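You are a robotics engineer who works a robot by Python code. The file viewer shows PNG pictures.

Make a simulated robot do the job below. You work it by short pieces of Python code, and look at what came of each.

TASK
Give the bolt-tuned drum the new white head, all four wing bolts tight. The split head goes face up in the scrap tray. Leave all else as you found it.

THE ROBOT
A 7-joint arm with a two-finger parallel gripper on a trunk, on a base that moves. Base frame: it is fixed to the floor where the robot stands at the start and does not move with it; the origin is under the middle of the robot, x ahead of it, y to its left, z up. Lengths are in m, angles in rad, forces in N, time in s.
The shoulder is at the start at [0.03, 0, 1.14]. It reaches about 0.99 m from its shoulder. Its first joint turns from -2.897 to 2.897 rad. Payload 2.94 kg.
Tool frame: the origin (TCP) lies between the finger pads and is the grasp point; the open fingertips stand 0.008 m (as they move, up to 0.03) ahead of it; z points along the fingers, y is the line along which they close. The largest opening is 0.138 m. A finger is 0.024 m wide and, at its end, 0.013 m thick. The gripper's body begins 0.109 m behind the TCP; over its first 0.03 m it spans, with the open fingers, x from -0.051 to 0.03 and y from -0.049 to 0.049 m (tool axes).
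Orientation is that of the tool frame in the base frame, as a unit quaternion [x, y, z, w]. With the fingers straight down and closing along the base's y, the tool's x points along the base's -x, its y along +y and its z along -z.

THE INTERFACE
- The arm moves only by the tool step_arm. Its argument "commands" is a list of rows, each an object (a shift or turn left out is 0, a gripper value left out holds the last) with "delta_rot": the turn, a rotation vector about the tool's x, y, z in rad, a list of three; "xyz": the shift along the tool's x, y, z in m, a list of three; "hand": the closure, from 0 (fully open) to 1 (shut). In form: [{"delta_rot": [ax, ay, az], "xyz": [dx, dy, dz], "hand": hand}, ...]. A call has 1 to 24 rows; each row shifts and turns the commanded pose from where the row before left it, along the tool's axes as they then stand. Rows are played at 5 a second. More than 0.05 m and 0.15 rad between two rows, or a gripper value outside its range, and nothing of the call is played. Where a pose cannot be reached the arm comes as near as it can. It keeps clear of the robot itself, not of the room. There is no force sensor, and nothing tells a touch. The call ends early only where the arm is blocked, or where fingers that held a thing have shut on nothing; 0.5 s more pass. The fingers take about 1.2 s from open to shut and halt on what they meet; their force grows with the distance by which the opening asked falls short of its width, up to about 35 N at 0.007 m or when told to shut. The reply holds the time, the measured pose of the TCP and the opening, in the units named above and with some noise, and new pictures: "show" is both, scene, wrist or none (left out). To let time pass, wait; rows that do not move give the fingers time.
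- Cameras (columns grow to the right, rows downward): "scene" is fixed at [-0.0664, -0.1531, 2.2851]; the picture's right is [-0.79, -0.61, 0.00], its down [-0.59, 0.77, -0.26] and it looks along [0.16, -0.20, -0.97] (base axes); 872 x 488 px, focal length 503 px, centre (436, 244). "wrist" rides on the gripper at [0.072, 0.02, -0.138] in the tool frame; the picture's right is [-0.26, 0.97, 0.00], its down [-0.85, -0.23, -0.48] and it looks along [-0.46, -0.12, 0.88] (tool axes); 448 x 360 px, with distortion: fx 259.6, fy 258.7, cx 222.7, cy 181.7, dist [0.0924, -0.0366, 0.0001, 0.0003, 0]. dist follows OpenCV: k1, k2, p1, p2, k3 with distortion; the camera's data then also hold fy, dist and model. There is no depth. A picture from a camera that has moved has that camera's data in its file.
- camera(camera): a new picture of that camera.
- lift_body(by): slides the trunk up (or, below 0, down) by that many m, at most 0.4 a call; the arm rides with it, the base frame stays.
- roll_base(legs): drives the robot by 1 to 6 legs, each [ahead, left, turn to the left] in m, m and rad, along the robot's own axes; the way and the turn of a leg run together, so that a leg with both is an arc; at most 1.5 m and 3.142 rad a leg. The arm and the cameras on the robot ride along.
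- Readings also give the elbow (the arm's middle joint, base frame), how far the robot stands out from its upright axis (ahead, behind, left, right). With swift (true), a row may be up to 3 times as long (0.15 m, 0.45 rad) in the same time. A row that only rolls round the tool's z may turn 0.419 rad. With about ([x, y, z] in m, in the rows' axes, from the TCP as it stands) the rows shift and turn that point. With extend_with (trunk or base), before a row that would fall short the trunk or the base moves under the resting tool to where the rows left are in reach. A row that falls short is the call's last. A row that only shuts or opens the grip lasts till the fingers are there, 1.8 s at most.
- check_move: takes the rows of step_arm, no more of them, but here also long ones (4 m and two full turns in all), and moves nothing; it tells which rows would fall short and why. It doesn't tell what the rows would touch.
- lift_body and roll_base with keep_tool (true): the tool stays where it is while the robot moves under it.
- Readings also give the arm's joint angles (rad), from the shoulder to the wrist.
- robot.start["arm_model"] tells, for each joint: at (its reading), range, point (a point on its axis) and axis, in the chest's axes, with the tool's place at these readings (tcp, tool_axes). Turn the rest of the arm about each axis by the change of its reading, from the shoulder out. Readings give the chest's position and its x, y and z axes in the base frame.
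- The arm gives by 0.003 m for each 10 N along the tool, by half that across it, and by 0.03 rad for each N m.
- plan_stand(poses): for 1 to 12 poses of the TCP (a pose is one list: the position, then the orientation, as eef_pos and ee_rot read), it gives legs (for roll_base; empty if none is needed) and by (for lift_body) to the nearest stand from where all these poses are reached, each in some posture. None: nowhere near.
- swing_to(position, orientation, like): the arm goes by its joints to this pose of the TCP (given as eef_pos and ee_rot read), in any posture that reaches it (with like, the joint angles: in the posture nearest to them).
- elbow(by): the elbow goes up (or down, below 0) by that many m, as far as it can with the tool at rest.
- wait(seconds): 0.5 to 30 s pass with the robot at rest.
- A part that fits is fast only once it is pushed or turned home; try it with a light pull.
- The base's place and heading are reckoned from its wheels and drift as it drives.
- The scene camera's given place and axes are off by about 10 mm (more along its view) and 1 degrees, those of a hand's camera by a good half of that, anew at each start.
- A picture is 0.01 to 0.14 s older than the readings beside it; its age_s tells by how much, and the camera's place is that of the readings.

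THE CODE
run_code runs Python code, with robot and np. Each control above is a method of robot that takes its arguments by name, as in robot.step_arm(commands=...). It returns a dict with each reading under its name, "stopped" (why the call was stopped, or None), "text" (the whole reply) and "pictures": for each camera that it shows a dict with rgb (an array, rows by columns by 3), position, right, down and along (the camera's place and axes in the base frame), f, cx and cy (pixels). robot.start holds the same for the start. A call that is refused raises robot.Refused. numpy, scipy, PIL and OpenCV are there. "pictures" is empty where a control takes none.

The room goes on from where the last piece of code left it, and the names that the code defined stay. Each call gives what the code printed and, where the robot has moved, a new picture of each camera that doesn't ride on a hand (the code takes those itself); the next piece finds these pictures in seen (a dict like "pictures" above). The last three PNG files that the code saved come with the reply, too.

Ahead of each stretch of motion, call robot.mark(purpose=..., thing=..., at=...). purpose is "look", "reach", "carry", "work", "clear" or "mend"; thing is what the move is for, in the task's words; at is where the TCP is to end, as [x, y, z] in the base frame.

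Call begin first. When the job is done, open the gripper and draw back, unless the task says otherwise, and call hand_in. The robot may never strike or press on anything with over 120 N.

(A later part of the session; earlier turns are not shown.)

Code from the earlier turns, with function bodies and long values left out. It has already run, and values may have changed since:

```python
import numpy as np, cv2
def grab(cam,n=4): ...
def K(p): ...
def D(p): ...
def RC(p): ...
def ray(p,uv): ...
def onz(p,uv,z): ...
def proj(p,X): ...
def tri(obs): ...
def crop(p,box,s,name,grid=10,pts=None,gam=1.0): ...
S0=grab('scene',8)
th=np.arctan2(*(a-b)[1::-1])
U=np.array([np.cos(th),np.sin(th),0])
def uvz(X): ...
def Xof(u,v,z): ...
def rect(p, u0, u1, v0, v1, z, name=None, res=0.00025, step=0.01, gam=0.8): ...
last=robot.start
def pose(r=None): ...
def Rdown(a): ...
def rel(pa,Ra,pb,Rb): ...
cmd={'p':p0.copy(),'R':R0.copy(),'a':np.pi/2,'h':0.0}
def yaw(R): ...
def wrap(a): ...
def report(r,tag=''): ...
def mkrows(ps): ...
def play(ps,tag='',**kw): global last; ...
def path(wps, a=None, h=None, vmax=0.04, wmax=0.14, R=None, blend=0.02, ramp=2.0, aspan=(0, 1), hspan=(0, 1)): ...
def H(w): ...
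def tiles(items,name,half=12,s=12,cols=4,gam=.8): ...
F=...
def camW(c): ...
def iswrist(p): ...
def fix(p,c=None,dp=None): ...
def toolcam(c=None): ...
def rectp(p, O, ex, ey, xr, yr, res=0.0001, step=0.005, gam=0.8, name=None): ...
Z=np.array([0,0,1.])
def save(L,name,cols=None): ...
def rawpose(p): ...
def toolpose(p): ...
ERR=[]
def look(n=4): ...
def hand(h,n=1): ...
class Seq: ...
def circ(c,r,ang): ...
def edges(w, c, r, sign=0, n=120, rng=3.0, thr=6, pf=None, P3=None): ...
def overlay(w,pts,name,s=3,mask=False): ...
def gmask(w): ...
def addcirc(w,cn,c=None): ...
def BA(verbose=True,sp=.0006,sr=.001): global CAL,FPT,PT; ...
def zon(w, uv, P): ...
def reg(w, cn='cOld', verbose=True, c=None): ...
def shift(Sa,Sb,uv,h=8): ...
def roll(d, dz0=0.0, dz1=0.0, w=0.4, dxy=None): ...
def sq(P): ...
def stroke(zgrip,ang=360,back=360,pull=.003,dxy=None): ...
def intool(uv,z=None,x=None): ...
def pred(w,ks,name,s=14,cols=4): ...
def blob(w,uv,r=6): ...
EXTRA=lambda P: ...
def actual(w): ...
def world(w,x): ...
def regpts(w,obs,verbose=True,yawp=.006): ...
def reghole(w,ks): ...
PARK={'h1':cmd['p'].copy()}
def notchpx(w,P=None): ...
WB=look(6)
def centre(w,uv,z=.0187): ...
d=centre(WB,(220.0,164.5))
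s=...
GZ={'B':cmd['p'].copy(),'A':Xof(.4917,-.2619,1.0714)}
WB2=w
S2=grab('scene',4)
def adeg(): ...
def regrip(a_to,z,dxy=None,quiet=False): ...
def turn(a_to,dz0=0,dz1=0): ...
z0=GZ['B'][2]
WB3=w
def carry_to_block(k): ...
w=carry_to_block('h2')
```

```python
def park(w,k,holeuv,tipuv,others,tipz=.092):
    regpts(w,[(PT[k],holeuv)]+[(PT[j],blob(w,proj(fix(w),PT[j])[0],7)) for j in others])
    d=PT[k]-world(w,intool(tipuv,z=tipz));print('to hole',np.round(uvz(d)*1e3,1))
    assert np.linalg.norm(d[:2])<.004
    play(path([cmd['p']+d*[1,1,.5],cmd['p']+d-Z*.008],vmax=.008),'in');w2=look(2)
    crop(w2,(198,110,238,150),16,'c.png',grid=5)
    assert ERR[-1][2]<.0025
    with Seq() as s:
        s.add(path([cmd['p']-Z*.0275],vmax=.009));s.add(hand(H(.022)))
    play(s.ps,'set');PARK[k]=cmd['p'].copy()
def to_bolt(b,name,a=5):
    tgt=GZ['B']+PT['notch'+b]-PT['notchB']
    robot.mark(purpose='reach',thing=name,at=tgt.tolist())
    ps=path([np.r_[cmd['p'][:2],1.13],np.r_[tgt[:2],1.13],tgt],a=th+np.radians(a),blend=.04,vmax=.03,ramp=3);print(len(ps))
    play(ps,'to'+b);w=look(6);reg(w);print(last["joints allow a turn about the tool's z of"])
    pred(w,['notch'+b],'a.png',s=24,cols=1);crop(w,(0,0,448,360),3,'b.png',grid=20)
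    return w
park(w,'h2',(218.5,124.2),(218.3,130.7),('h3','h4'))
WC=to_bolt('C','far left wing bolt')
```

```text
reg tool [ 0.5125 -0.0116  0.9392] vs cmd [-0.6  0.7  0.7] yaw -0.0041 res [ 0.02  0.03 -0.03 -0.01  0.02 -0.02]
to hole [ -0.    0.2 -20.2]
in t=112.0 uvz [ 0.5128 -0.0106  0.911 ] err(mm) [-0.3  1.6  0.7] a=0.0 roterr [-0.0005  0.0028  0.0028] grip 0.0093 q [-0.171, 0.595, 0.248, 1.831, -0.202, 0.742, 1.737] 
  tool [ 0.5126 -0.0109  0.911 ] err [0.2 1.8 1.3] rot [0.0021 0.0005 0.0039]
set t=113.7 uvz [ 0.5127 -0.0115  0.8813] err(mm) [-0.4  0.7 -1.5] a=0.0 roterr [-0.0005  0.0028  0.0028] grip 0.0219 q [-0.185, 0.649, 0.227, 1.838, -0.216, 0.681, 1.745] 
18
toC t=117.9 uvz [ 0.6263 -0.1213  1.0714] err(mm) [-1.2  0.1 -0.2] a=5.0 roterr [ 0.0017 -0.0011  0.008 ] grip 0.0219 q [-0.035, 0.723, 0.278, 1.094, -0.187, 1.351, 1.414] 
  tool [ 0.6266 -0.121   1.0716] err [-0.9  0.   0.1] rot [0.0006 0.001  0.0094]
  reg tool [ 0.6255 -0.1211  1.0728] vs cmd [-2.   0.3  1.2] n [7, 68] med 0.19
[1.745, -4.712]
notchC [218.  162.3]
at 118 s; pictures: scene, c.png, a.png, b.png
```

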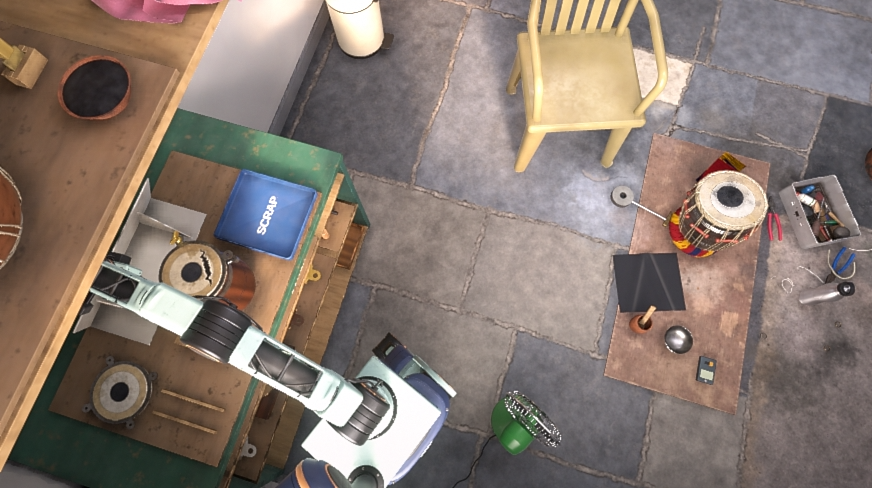

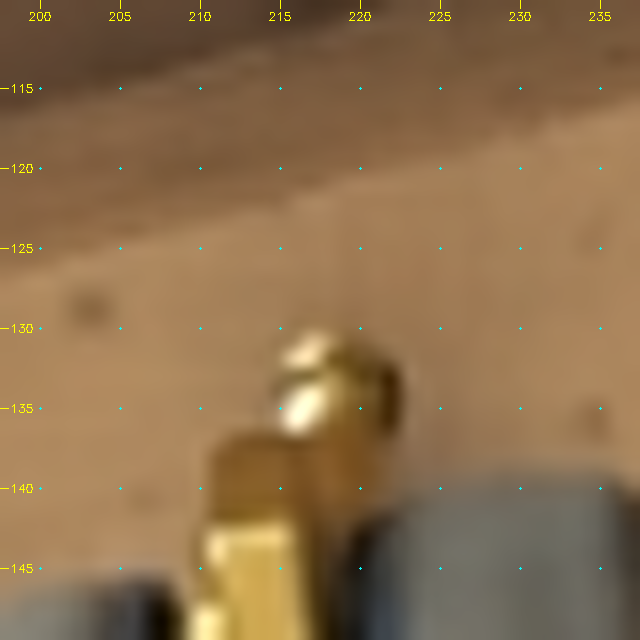

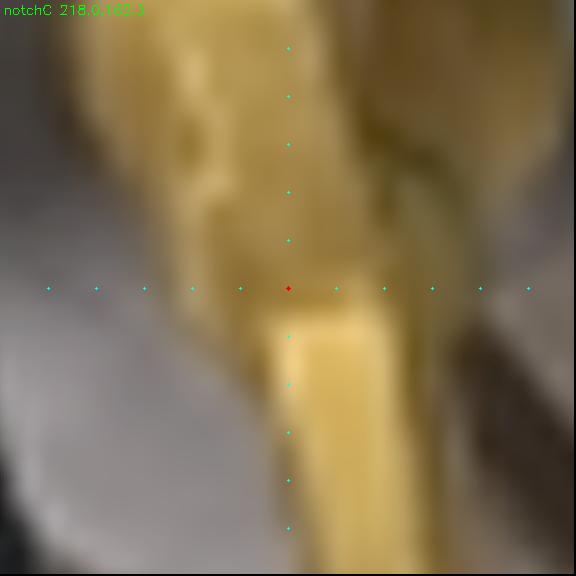

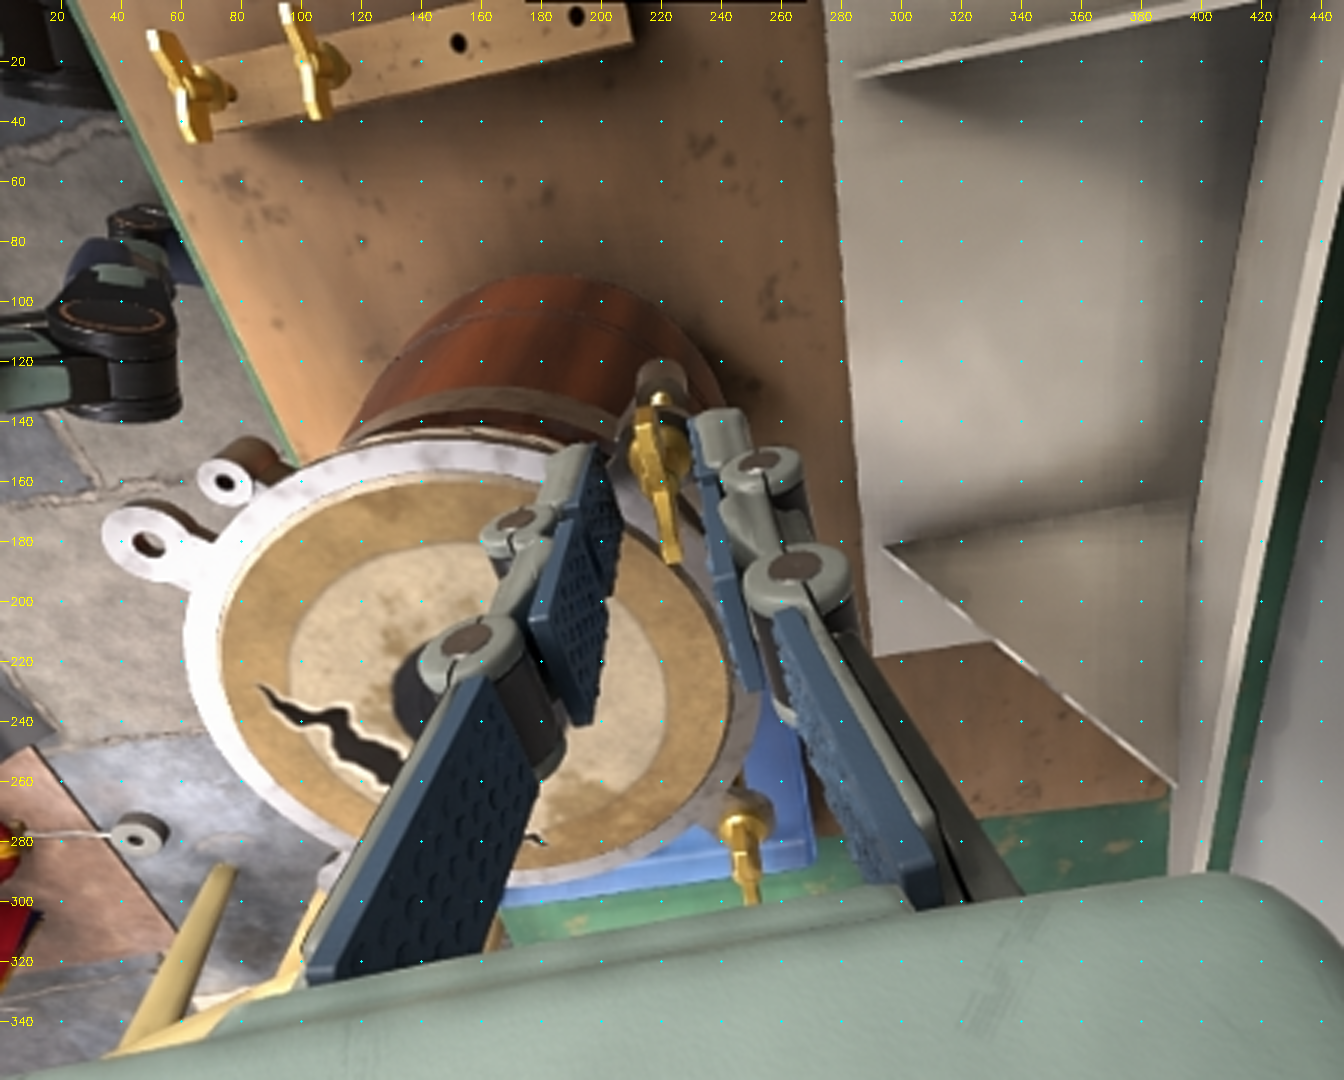

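```python
S3=grab('scene',6);crop(S3,(50,220,200,340),8,'a.png')
Sf=fix(S0)
for z in (1.45,1.5,1.55,1.6,1.7,1.8):
    print(z,uvz(onz(Sf,(198,60),z)),uvz(onz(Sf,(0,470),z)),uvz(onz(Sf,(0,0),z)))
print(last['elbow'])
crop(WC,(20,130,130,210),10,'b.png')
```

```text
1.45 [ 0.4955 -0.553   1.45  ] [0.4814 0.2023 1.45  ] [ 0.929  -0.5592  1.45  ]
1.5 [ 0.4585 -0.5279  1.5   ] [0.4453 0.1822 1.5   ] [ 0.8661 -0.5337  1.5   ]
1.55 [ 0.4216 -0.5028  1.55  ] [0.4092 0.162  1.55  ] [ 0.8032 -0.5082  1.55  ]
1.6 [ 0.3847 -0.4777  1.6   ] [0.3731 0.1419 1.6   ] [ 0.7403 -0.4828  1.6   ]
1.7 [ 0.3108 -0.4275  1.7   ] [0.3009 0.1016 1.7   ] [ 0.6144 -0.4318  1.7   ]
1.8 [ 0.2369 -0.3773  1.8   ] [0.2287 0.0613 1.8   ] [ 0.4886 -0.3809  1.8   ]
[0.294, 0.0193, 1.3858]
at 118 s; pictures: a.png, b.png
```

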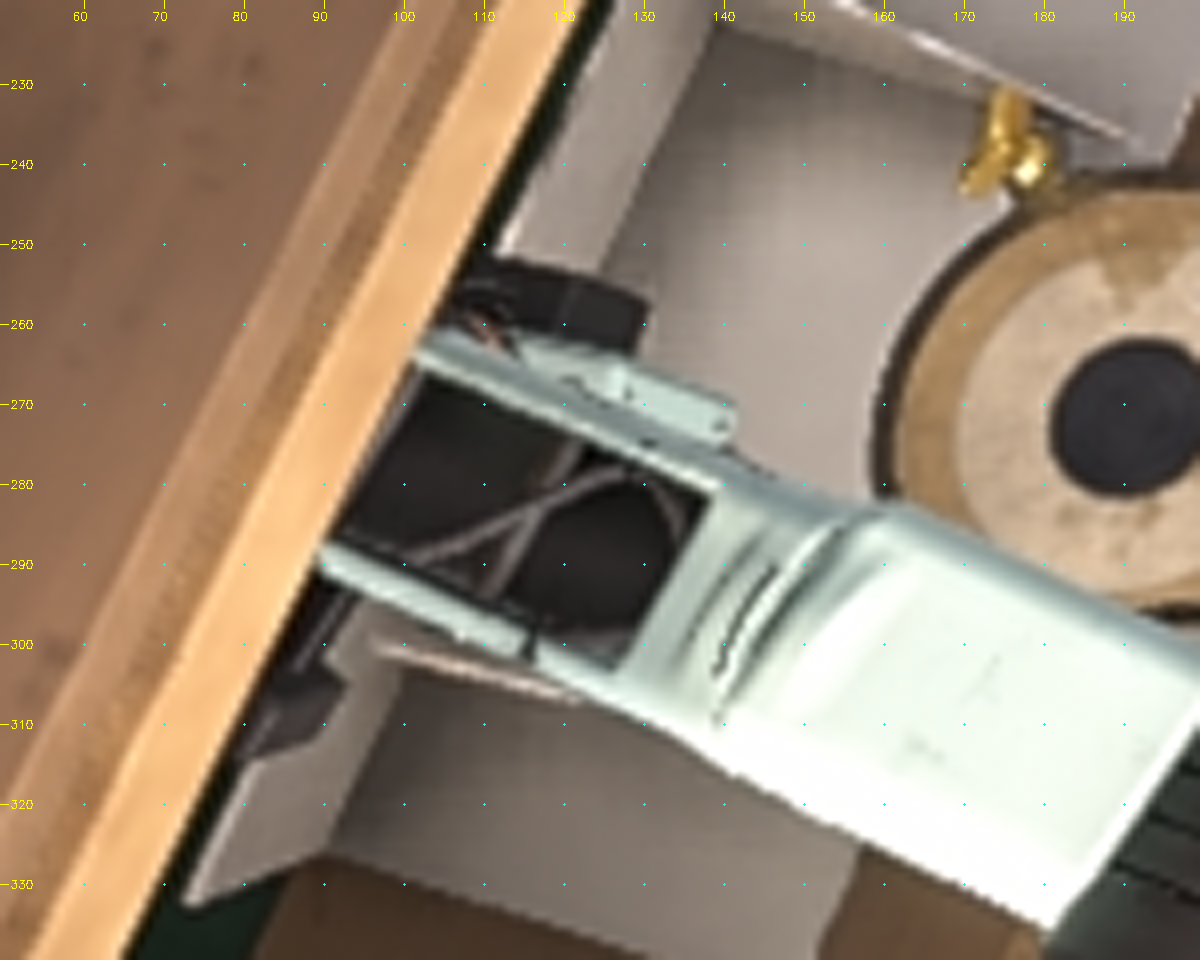

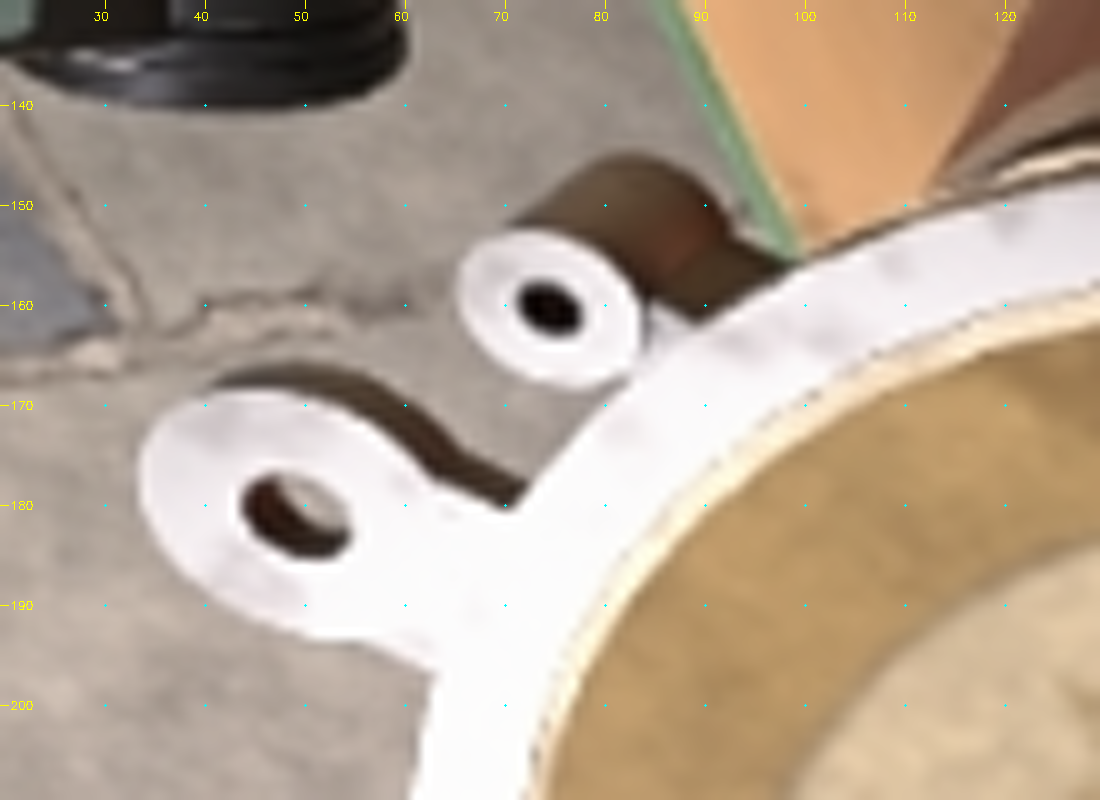

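```python
F['notchC'].append((WC,(219.8,163.3)));addcirc(WC,'cOld')
for k in('h3',): F[k].append((WC,blob(WC,(152.5,14),6)))
F['earB']=[(WC,(49.2,181.1))];F['lugB']=[(WC,blob(WC,(74.6,160.2),6))];PT['earB']=PT['notchB']-Z*.022;PT['lugB']=PT['notchB']-Z*.06
def unscrew(w,b,uv,name,hi=270,lo=-85,gain=.7):
    d=centre(w,uv)*gain
    with Seq() as s:
        s.add([(cmd['p']+d,cmd['R'].copy(),cmd['a'],H(.016))]);s.add(hand(1.))
    play(s.ps,'grip');assert .007<last['grip_width']<.012
    GZ[b]=cmd['p'].copy();z0=cmd['p'][2]
    robot.mark(purpose='work',thing='unscrew '+name,at=cmd['p'].tolist())
    turn(hi,0,.0006)
    for i in range(3):
        regrip(lo,z0+.0007+i*.001);turn(hi,.0005,.0005)
    regrip(lo,z0+.0037);turn(35,.001,.003)
    w=look(4);t=reg(w);crop(w,(0,0,448,360),3,'b.png',grid=20);return w
def chk(hi,lo):
    a=np.radians
    rows=[{'delta_rot':[0,0,-a(hi-adeg())/2]}]*2+([{'delta_rot':[0,0,a(hi-lo)/3]}]*3)
    return robot.check_move(commands=rows)['text']
for hi,lo in((260,-95),(270,-85),(275,-85),(280,-80)): print(hi,lo,chk(hi,lo))
```

```text
260 -95 every row is in reach
270 -85 every row is in reach
275 -85 every row is in reach
280 -80 every row is in reach
at 118 s; pictures: scene
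```

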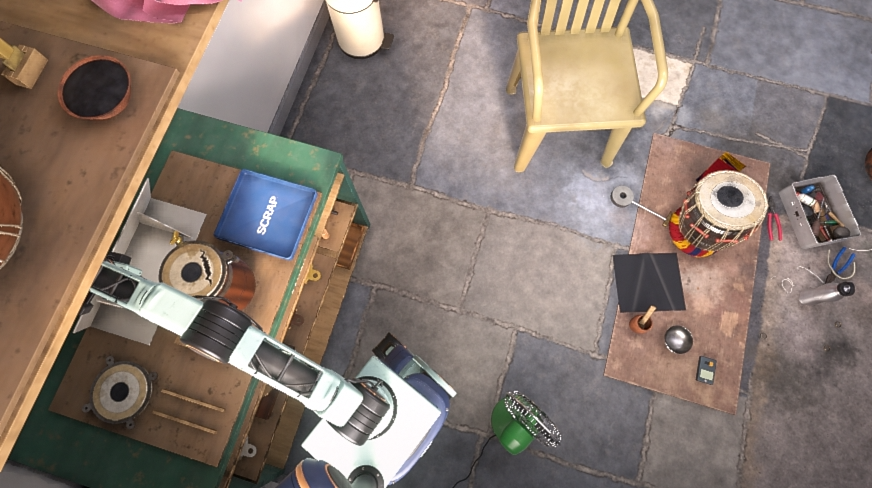

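```python
WC2=unscrew(WC,'C',(219.8,163.3),'far left wing bolt',hi=265,lo=-91)
```

```text
notch in tool [ 0.3  1.5 18.7]
grip t=118.5 uvz [ 0.6268 -0.1205  1.0731] err(mm) [-1.7  0.6  1.5] a=5.0 roterr [0.    0.    0.008] grip 0.0093 q [-0.037, 0.724, 0.278, 1.087, -0.187, 1.353, 1.414] 
turn t=121.7 uvz [ 0.6278 -0.12    1.0732] err(mm) [-0.8  1.1  1. ] a=265.0 roterr [-0.0003  0.002   0.0012] grip 0.0094 q [0.321, 0.944, 1.108, 1.089, -0.812, 1.52, -2.819] 
back t=127.2 uvz [ 0.6274 -0.1202  1.0721] err(mm) [-1.2  0.9 -0.2] a=-91.0 roterr [0.0039 0.0007 0.0022] grip 0.0094 q [-0.213, 0.712, -0.056, 1.087, 0.042, 1.344, 2.957] 
turn t=131.2 uvz [ 0.6286 -0.1204  1.0743] err(mm) [0.  0.7 1. ] a=265.0 roterr [-0.0059 -0.0008  0.0054] grip 0.0094 q [0.314, 0.939, 1.098, 1.089, -0.808, 1.52, -2.817] 
back t=136.7 uvz [ 0.6287 -0.1205  1.0743] err(mm) [0.2 0.6 1. ] a=-91.0 roterr [0.0016 0.0023 0.0085] grip 0.0094 q [-0.229, 0.71, -0.082, 1.089, 0.056, 1.342, 2.957] 
turn t=140.7 uvz [ 0.6272 -0.1205  1.0745] err(mm) [-1.4  0.6  0.2] a=265.0 roterr [-0.0037 -0.0025  0.0074] grip 0.0094 q [0.318, 0.948, 1.115, 1.08, -0.819, 1.531, -2.813] 
back t=146.2 uvz [ 0.6271 -0.1204  1.0745] err(mm) [-1.5  0.7  0.2] a=-91.0 roterr [-0.0016 -0.0023  0.0062] grip 0.0094 q [-0.216, 0.712, -0.059, 1.082, 0.04, 1.351, 2.962] 
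turn t=150.3 uvz [ 0.6277 -0.12    1.0761] err(mm) [-0.9  1.1  0.8] a=265.0 roterr [ 0.0003 -0.002   0.0034] grip 0.0094 q [0.318, 0.946, 1.114, 1.08, -0.815, 1.531, -2.82] 
back t=155.8 uvz [ 0.6283 -0.1193  1.0749] err(mm) [-0.2  1.8 -0.4] a=-91.0 roterr [0.0016 0.0023 0.0085] grip 0.0094 q [-0.215, 0.71, -0.058, 1.08, 0.04, 1.349, 2.965] 
turn t=157.8 uvz [ 0.6279 -0.1216  1.0793] err(mm) [-0.6 -0.5  0. ] a=35.0 roterr [-0.0013  0.0025  0.0022] grip 0.0094 q [0.005, 0.731, 0.36, 1.07, -0.241, 1.381, 0.913] 
  tool [ 0.6275 -0.1207  1.0798] err [-1.2  0.   1.1] rot [-0.0004  0.0018  0.005 ]
  reg tool [ 0.6258 -0.12    1.0802] vs cmd [-2.7  1.1  0.9] n [117, 70] med 0.18
at 158 s; pictures: scene, b.png
```

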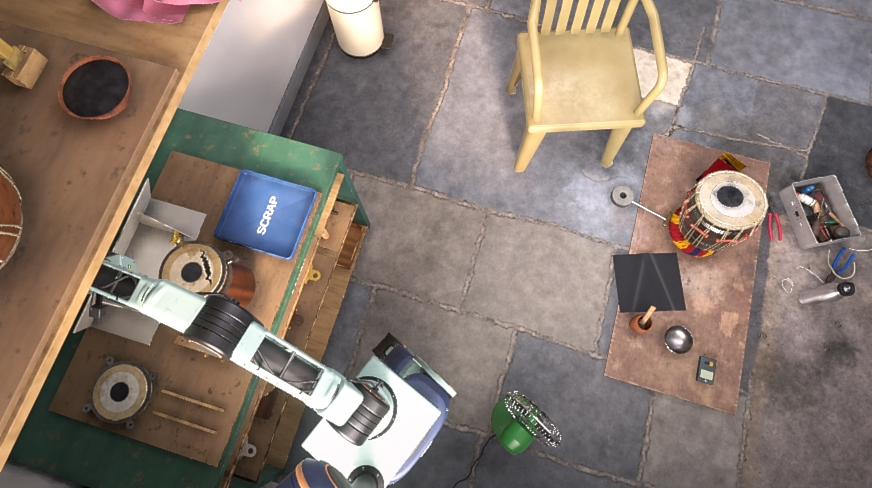

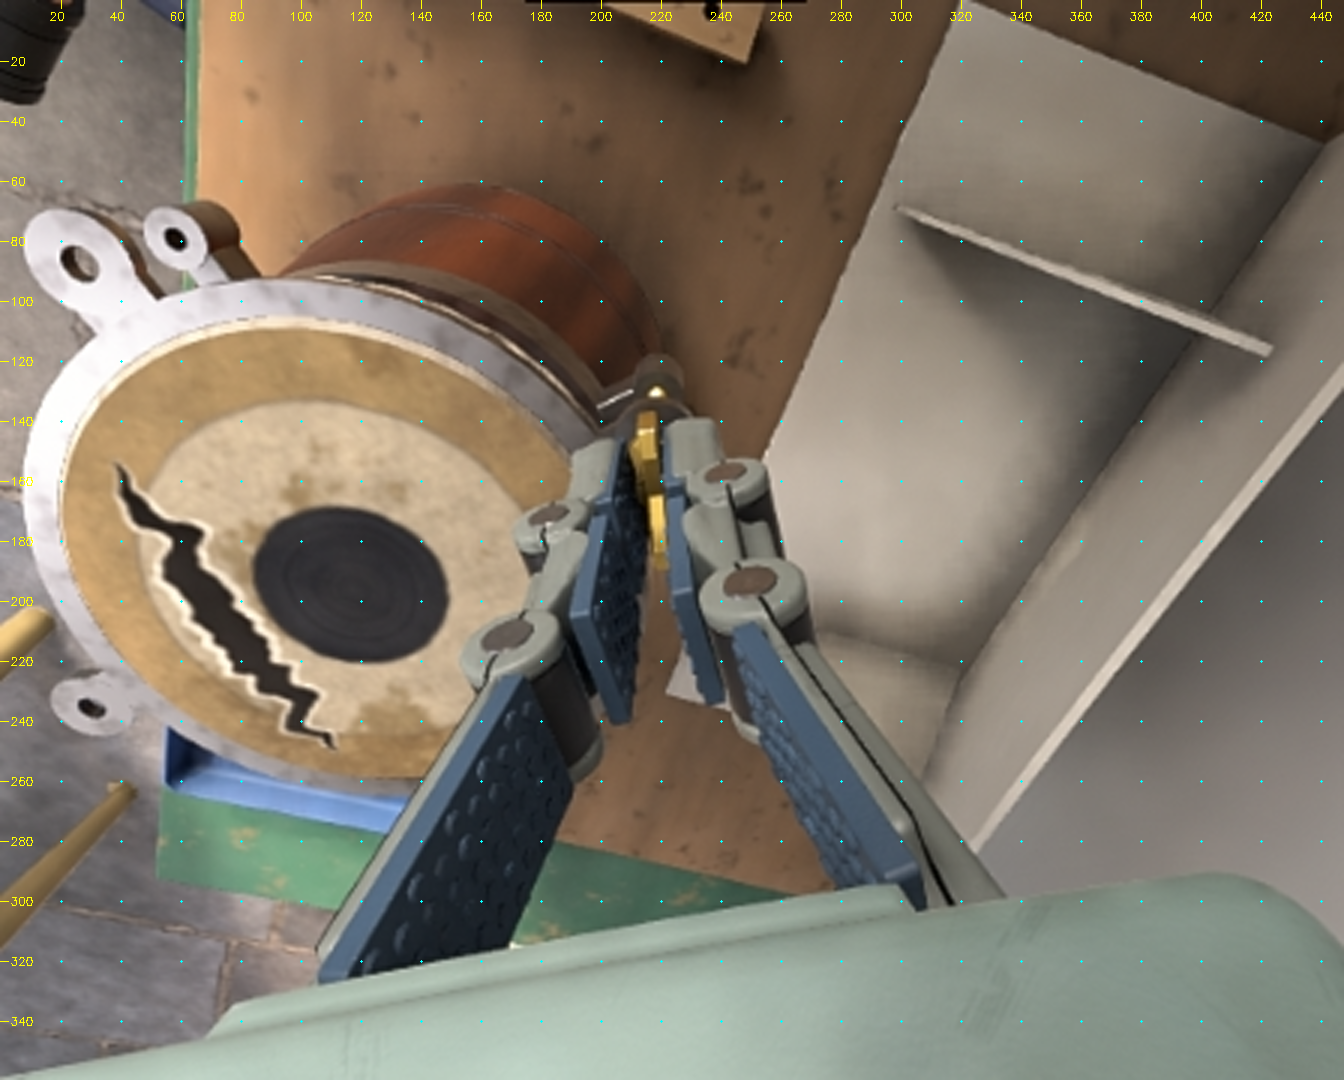

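```python
addcirc(WC2,'cOld');F['earB'].append((WC2,(26.0,87.5)));F['lugB'].append((WC2,blob(WC2,(58.3,79.3),6)))
def carry_to_block(k):
    tgt=PARK['h2']+PT[k]-PT['h2']
    robot.mark(purpose='carry',thing='wing bolt to the holed block',at=tgt.tolist())
    ps=path([np.r_[cmd['p'][:2],1.16],np.r_[tgt[:2],1.15],np.r_[tgt[:2],.9385]],a=th,blend=.025,vmax=.028,ramp=4,aspan=(.1,.8));print(len(ps))
    # the bolt must rise straight until its tip is over the ear
    P=[cmd['p']]+[x[0] for x in ps]
    i=[np.linalg.norm((p-cmd['p'])[:2])>.0003 for p in P].index(True)
    if P[i-1][2]<1.132: ps.insert(i-1,(np.r_[cmd['p'][:2],1.136],ps[i-2][1],ps[i-2][2],None))
    print([np.round(uvz(x[0]),3).tolist() for x in ps[:8]])
    play(ps,'carry');w=look(8)
    print(proj(fix(w),[PT[k] for k in('h1','h2','h3','h4')]))
    crop(w,(198,110,238,150),24,'a.png',grid=5,pts=[(218.1,130.3)]);crop(w,(0,0,448,360),2,'b.png',grid=20)
    return w
w=carry_to_block('h3')
```

```text
19
[[0.629, -0.121, 1.085], [0.629, -0.121, 1.095], [0.629, -0.121, 1.111], [0.629, -0.121, 1.133], [0.623, -0.112, 1.156], [0.61, -0.09, 1.157], [0.596, -0.067, 1.155], [0.582, -0.044, 1.153]]
carry t=162.0 uvz [ 0.5607 -0.0108  0.9381] err(mm) [-2.1  0.6 -0.4] a=0.0 roterr [0.0039 0.0022 0.0028] grip 0.0094 q [-0.168, 0.66, 0.276, 1.62, -0.213, 0.895, 1.731] 
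  tool [ 0.5619 -0.0109  0.9382] err [-0.9  0.1 -0.5] rot [0.0033 0.0008 0.0042]
[[127.4536 149.2155]
 [172.3718 137.0223]
 [218.9364 124.0362]
 [268.1126 109.9247]]
at 162 s; pictures: scene, a.png, b.png
```

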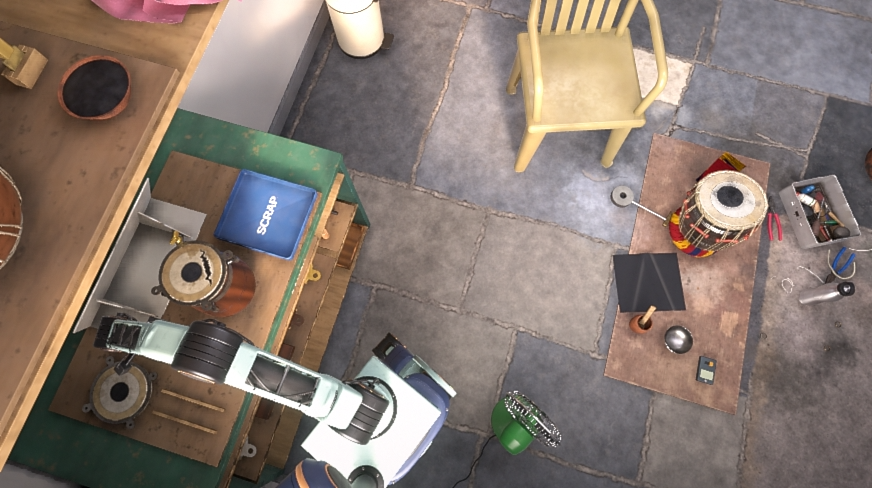

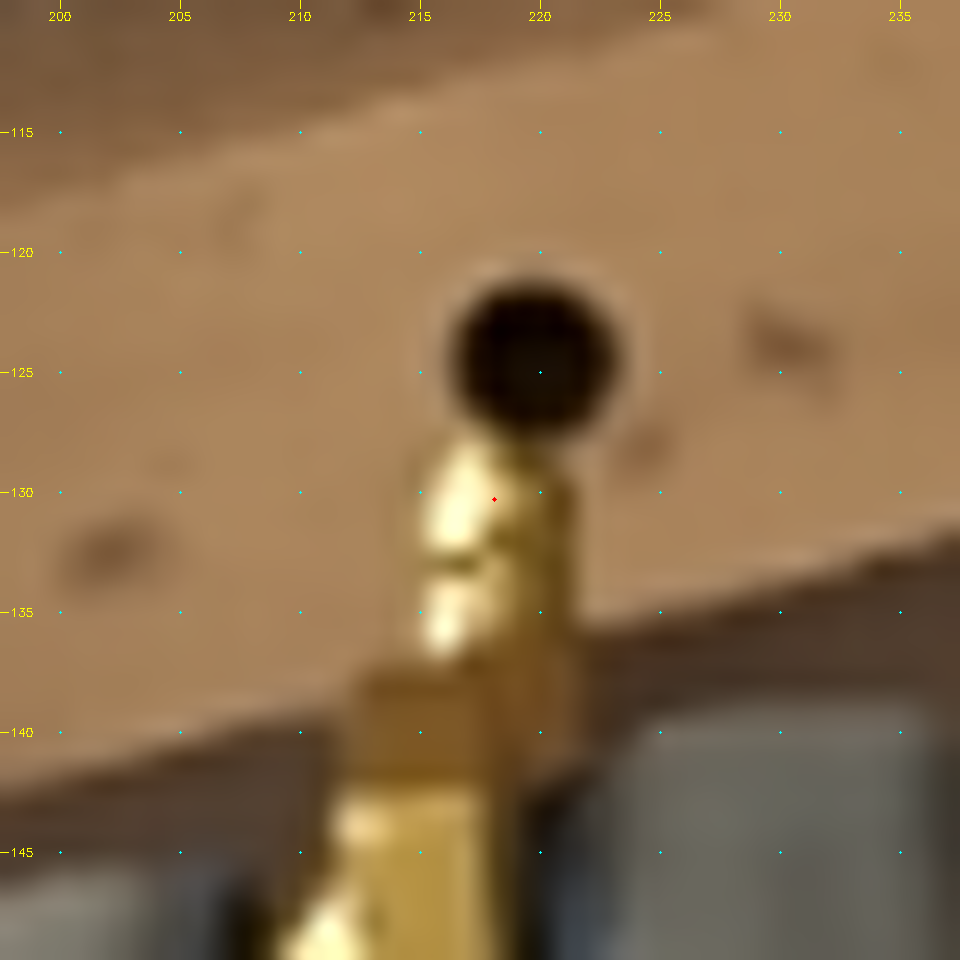

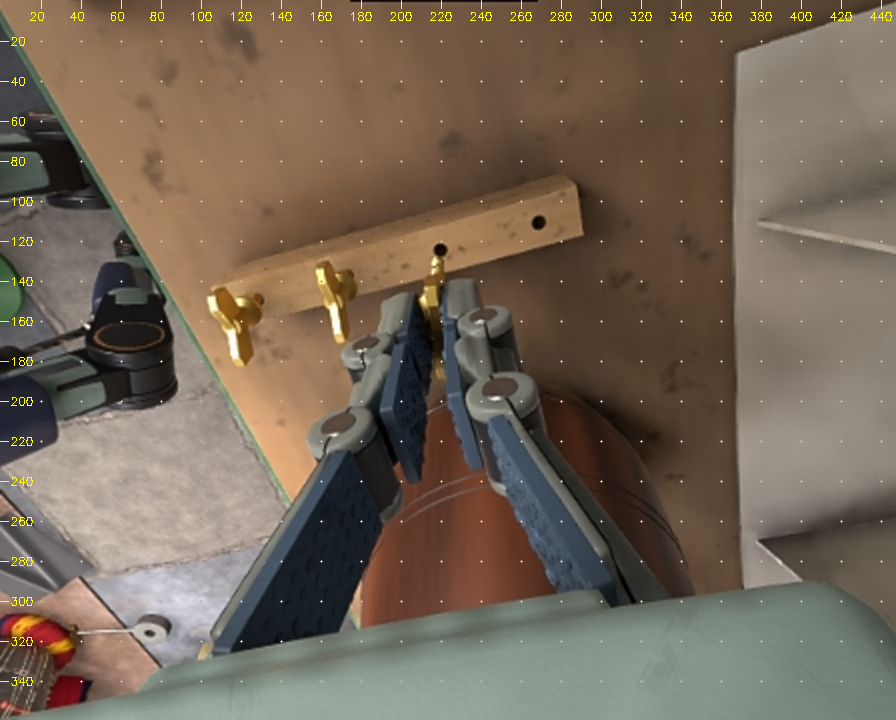

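```python
park(w,'h3',(219.7,124.5),(218.2,130.8),('h4',))
def to_bolt(b,name,ref,a=5):
    tgt=GZ[ref]+PT['notch'+b]-PT['notch'+ref]
    robot.mark(purpose='reach',thing=name,at=tgt.tolist())
    ps=path([np.r_[cmd['p'][:2],1.12],np.r_[tgt[:2],1.13],tgt],a=th+np.radians(a),blend=.04,vmax=.03,ramp=3);print(len(ps))
    play(ps,'to'+b);w=look(6);reg(w);print(last["joints allow a turn about the tool's z of"])
    pred(w,['notch'+b],'a.png',s=24,cols=1);crop(w,(0,0,448,360),3,'b.png',grid=20)
    return w
WD=to_bolt('D','far right wing bolt','C')
for hi,lo in((245,-110),(255,-105),(265,-95)): print(hi,lo,chk(hi,lo))
```

```text
reg tool [ 0.5613 -0.0101  0.9384] vs cmd [-1.5  1.2 -0.1] yaw -0.0063 res [-0.    0.08 -0.01 -0.08]
to hole [  1.2  -0.2 -19.3]
in t=163.5 uvz [ 0.5647 -0.011   0.9114] err(mm) [0.8 0.5 0.2] a=0.0 roterr [0.0039 0.0022 0.0045] grip 0.0094 q [-0.178, 0.707, 0.26, 1.623, -0.223, 0.843, 1.737] 
  tool [ 0.5637 -0.0108  0.9115] err [0.4 0.6 0.6] rot [0.0023 0.0024 0.0049]
set t=165.2 uvz [ 0.5635 -0.0107  0.8843] err(mm) [-0.5  0.9  0.6] a=0.0 roterr [0.0039 0.0022 0.0028] grip 0.0219 q [-0.19, 0.756, 0.243, 1.628, -0.232, 0.791, 1.744] 
21
toD t=170.0 uvz [ 0.6296 -0.2594  1.0718] err(mm) [-1.9 -0.3  0.1] a=5.0 roterr [0.0021 0.0034 0.0019] grip 0.0219 q [0.124, 0.894, 0.25, 0.775, -0.19, 1.492, 1.171] 
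  tool [ 0.6302 -0.2587  1.0718] err [-1.6 -0.1  0.1] rot [0.0021 0.0051 0.0034]
  reg tool [ 0.6288 -0.2584  1.0728] vs cmd [-2.7  0.7  1. ] n [117, 61] med 0.24
[1.92, -4.363]
notchD [217.7 163.5]
245 -110 every row is in reach
255 -105 every row is in reach
265 -95 every row is in reach
at 170 s; pictures: scene, c.png, a.png, b.png
```

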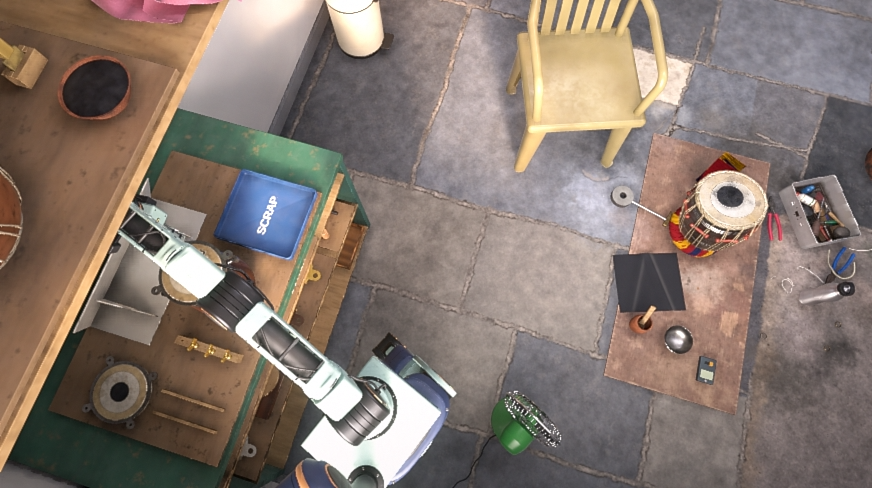

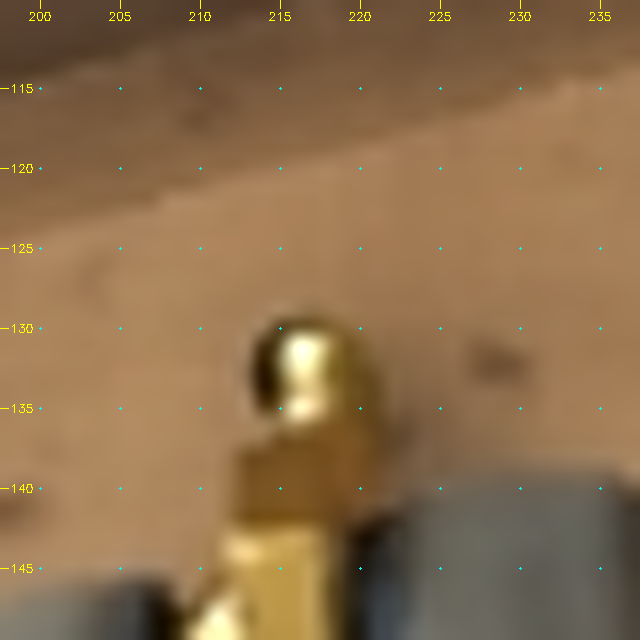

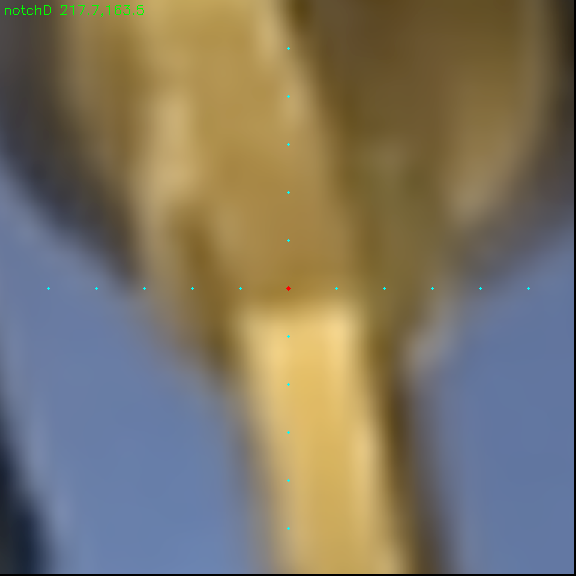

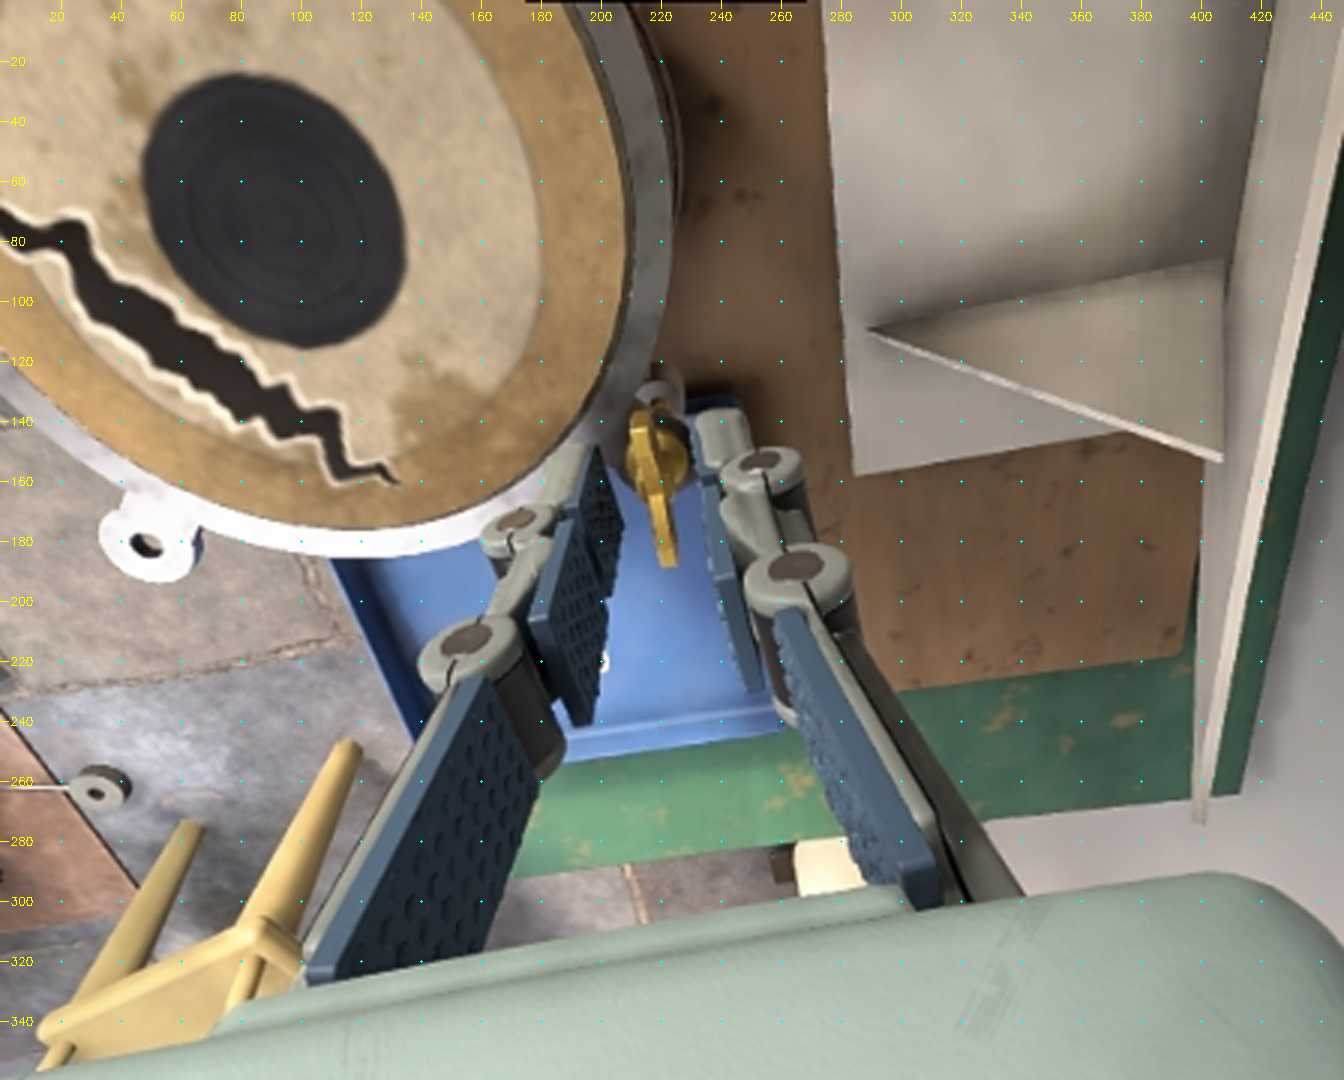

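```python
F['notchD'].append((WD,(218.2,164.3)));addcirc(WD,'cOld');F['earA']=[(WD,(48.5,181.3)),(WB2,(404.5,19.3))];F['stand'].append((WD,(284.3,158.2)));F['sp1'].append((WD,(132.5,160.3)))
S4=grab('scene',6)
WD2=unscrew(WD,'D',(218.2,164.3),'far right wing bolt',hi=250,lo=-105)
```

```text
notch in tool [-0.1  0.2 18.7]
grip t=171.3 uvz [ 0.631  -0.2596  1.0712] err(mm) [-0.7 -0.4 -0.5] a=5.0 roterr [0.0011 0.0017 0.0008] grip 0.0093 q [0.12, 0.894, 0.246, 0.778, -0.194, 1.489, 1.173] 
turn t=174.3 uvz [ 0.6304 -0.2589  1.072 ] err(mm) [-1.2  0.3 -0.3] a=250.0 roterr [-0.002   0.004   0.0064] grip 0.0095 q [0.342, 1.002, 0.901, 0.789, -0.723, 1.578, -2.904] 
back t=179.8 uvz [ 0.6304 -0.2589  1.0722] err(mm) [-1.2  0.3 -0.2] a=-105.0 roterr [ 0.0021 -0.0019  0.0076] grip 0.0095 q [0.003, 0.883, -0.058, 0.778, 0.047, 1.482, 3.0] 
turn t=183.8 uvz [ 0.6292 -0.2575  1.0737] err(mm) [-2.4  1.7  0.3] a=250.0 roterr [-0.006   0.004   0.0044] grip 0.0095 q [0.337, 0.998, 0.892, 0.787, -0.717, 1.578, -2.908] 
back t=189.3 uvz [ 0.6296 -0.2576  1.0737] err(mm) [-2.   1.6  0.3] a=-105.0 roterr [0.     0.     0.0056] grip 0.0095 q [-0.007, 0.885, -0.08, 0.777, 0.063, 1.484, 2.991] 
turn t=193.3 uvz [ 0.6294 -0.2579  1.0746] err(mm) [-2.2  1.3  0.2] a=250.0 roterr [-0.006  -0.      0.0044] grip 0.0095 q [0.337, 1.009, 0.913, 0.771, -0.738, 1.593, -2.906] 
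back t=198.8 uvz [ 0.6291 -0.2579  1.0744] err(mm) [-2.6  1.3 -0. ] a=-105.0 roterr [0.     0.     0.0076] grip 0.0095 q [0.003, 0.883, -0.059, 0.777, 0.047, 1.484, 3.002] 
turn t=202.8 uvz [ 0.6282 -0.2592  1.075 ] err(mm) [-3.4 -0.  -0.4] a=250.0 roterr [-0.004  -0.      0.0044] grip 0.0095 q [0.34, 1.011, 0.923, 0.775, -0.747, 1.595, -2.902] 
back t=208.3 uvz [ 0.6283 -0.2594  1.0755] err(mm) [-3.3 -0.2  0.1] a=-105.0 roterr [0.     0.     0.0076] grip 0.0095 q [-0.01, 0.883, -0.091, 0.773, 0.07, 1.487, 2.993] 
turn t=210.6 uvz [ 0.6302 -0.2588  1.08  ] err(mm) [-1.4  0.4  0.6] a=35.0 roterr [ 0.0007 -0.0044  0.0047] grip 0.0095 q [0.164, 0.897, 0.368, 0.77, -0.29, 1.508, 0.689] 
  tool [ 0.6305 -0.259   1.0794] err [-1.3 -0.4 -0. ] rot [ 0.0021 -0.0032  0.0063]
  reg tool [ 0.6288 -0.2587  1.0796] vs cmd [-2.8  0.5  0.2] n [65, 56] med 0.23
at 211 s; pictures: scene, b.png
```

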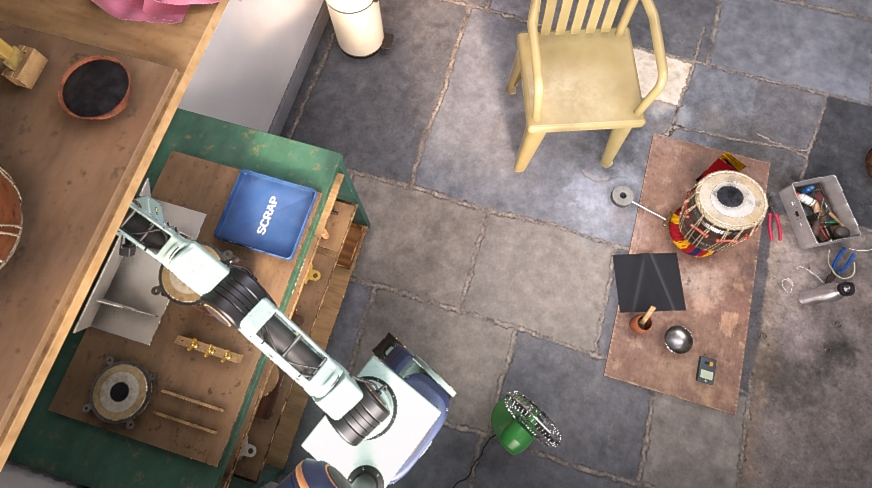

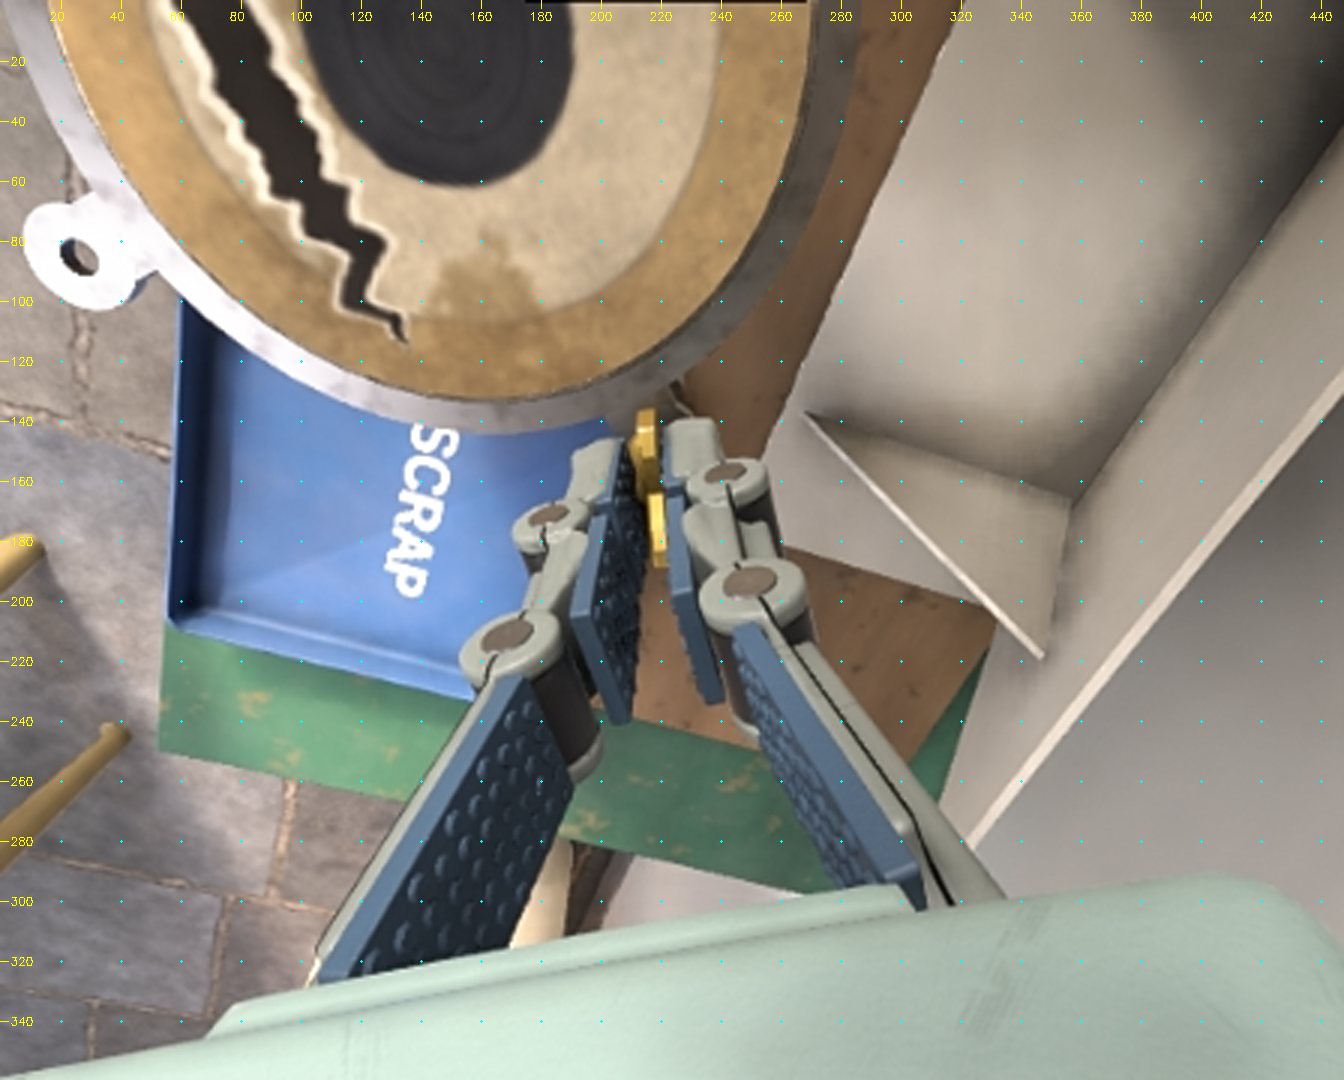

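```python
GZ['D']=GZ['D']-U*.0008
tgt=PARK['h2']+PT['h4']-PT['h2']+U*.0005
robot.mark(purpose='carry',thing='wing bolt to the holed block',at=tgt.tolist())
ps=path([np.r_[GZ['D'][:2],1.084],np.r_[GZ['D'][:2],1.16],np.r_[tgt[:2],1.15],np.r_[tgt[:2],.9385]],a=th,blend=.025,vmax=.029,ramp=4,aspan=(.1,.8))
print(len(ps),[np.round(uvz(x[0]),3).tolist() for x in ps[:8]])
assert ps[3][0][2]>1.131 and np.linalg.norm((ps[3][0]-GZ['D'])[:2])<.0003
play(ps,'carry');w=look(8)
crop(w,(198,110,238,150),24,'a.png',grid=5,pts=[(218.1,130.3)]);crop(w,(0,0,448,360),2,'b.png',grid=20)
S5=grab('scene',8);crop(S5,(135,215,265,330),8,'c.png');print(shift(S0,S5,(200,270),14))
```

```text
23 [[0.631, -0.259, 1.085], [0.631, -0.259, 1.096], [0.631, -0.259, 1.112], [0.631, -0.259, 1.134], [0.63, -0.247, 1.157], [0.628, -0.22, 1.158], [0.626, -0.193, 1.157], [0.624, -0.165, 1.156]]
carry t=215.6 uvz [ 0.6126 -0.009   0.9396] err(mm) [-0.4  1.4  1.1] a=0.0 roterr [-0.001   0.0056  0.    ] grip 0.0095 q [-0.192, 0.782, 0.276, 1.393, -0.225, 0.997, 1.719] 
  tool [ 0.6123 -0.0097  0.9388] err [-0.6  0.8  0.6] rot [-0.0007  0.0047  0.0045]
(array([-0.06, -0.18]), 0.995)
at 216 s; pictures: scene, a.png, b.png, c.png
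```

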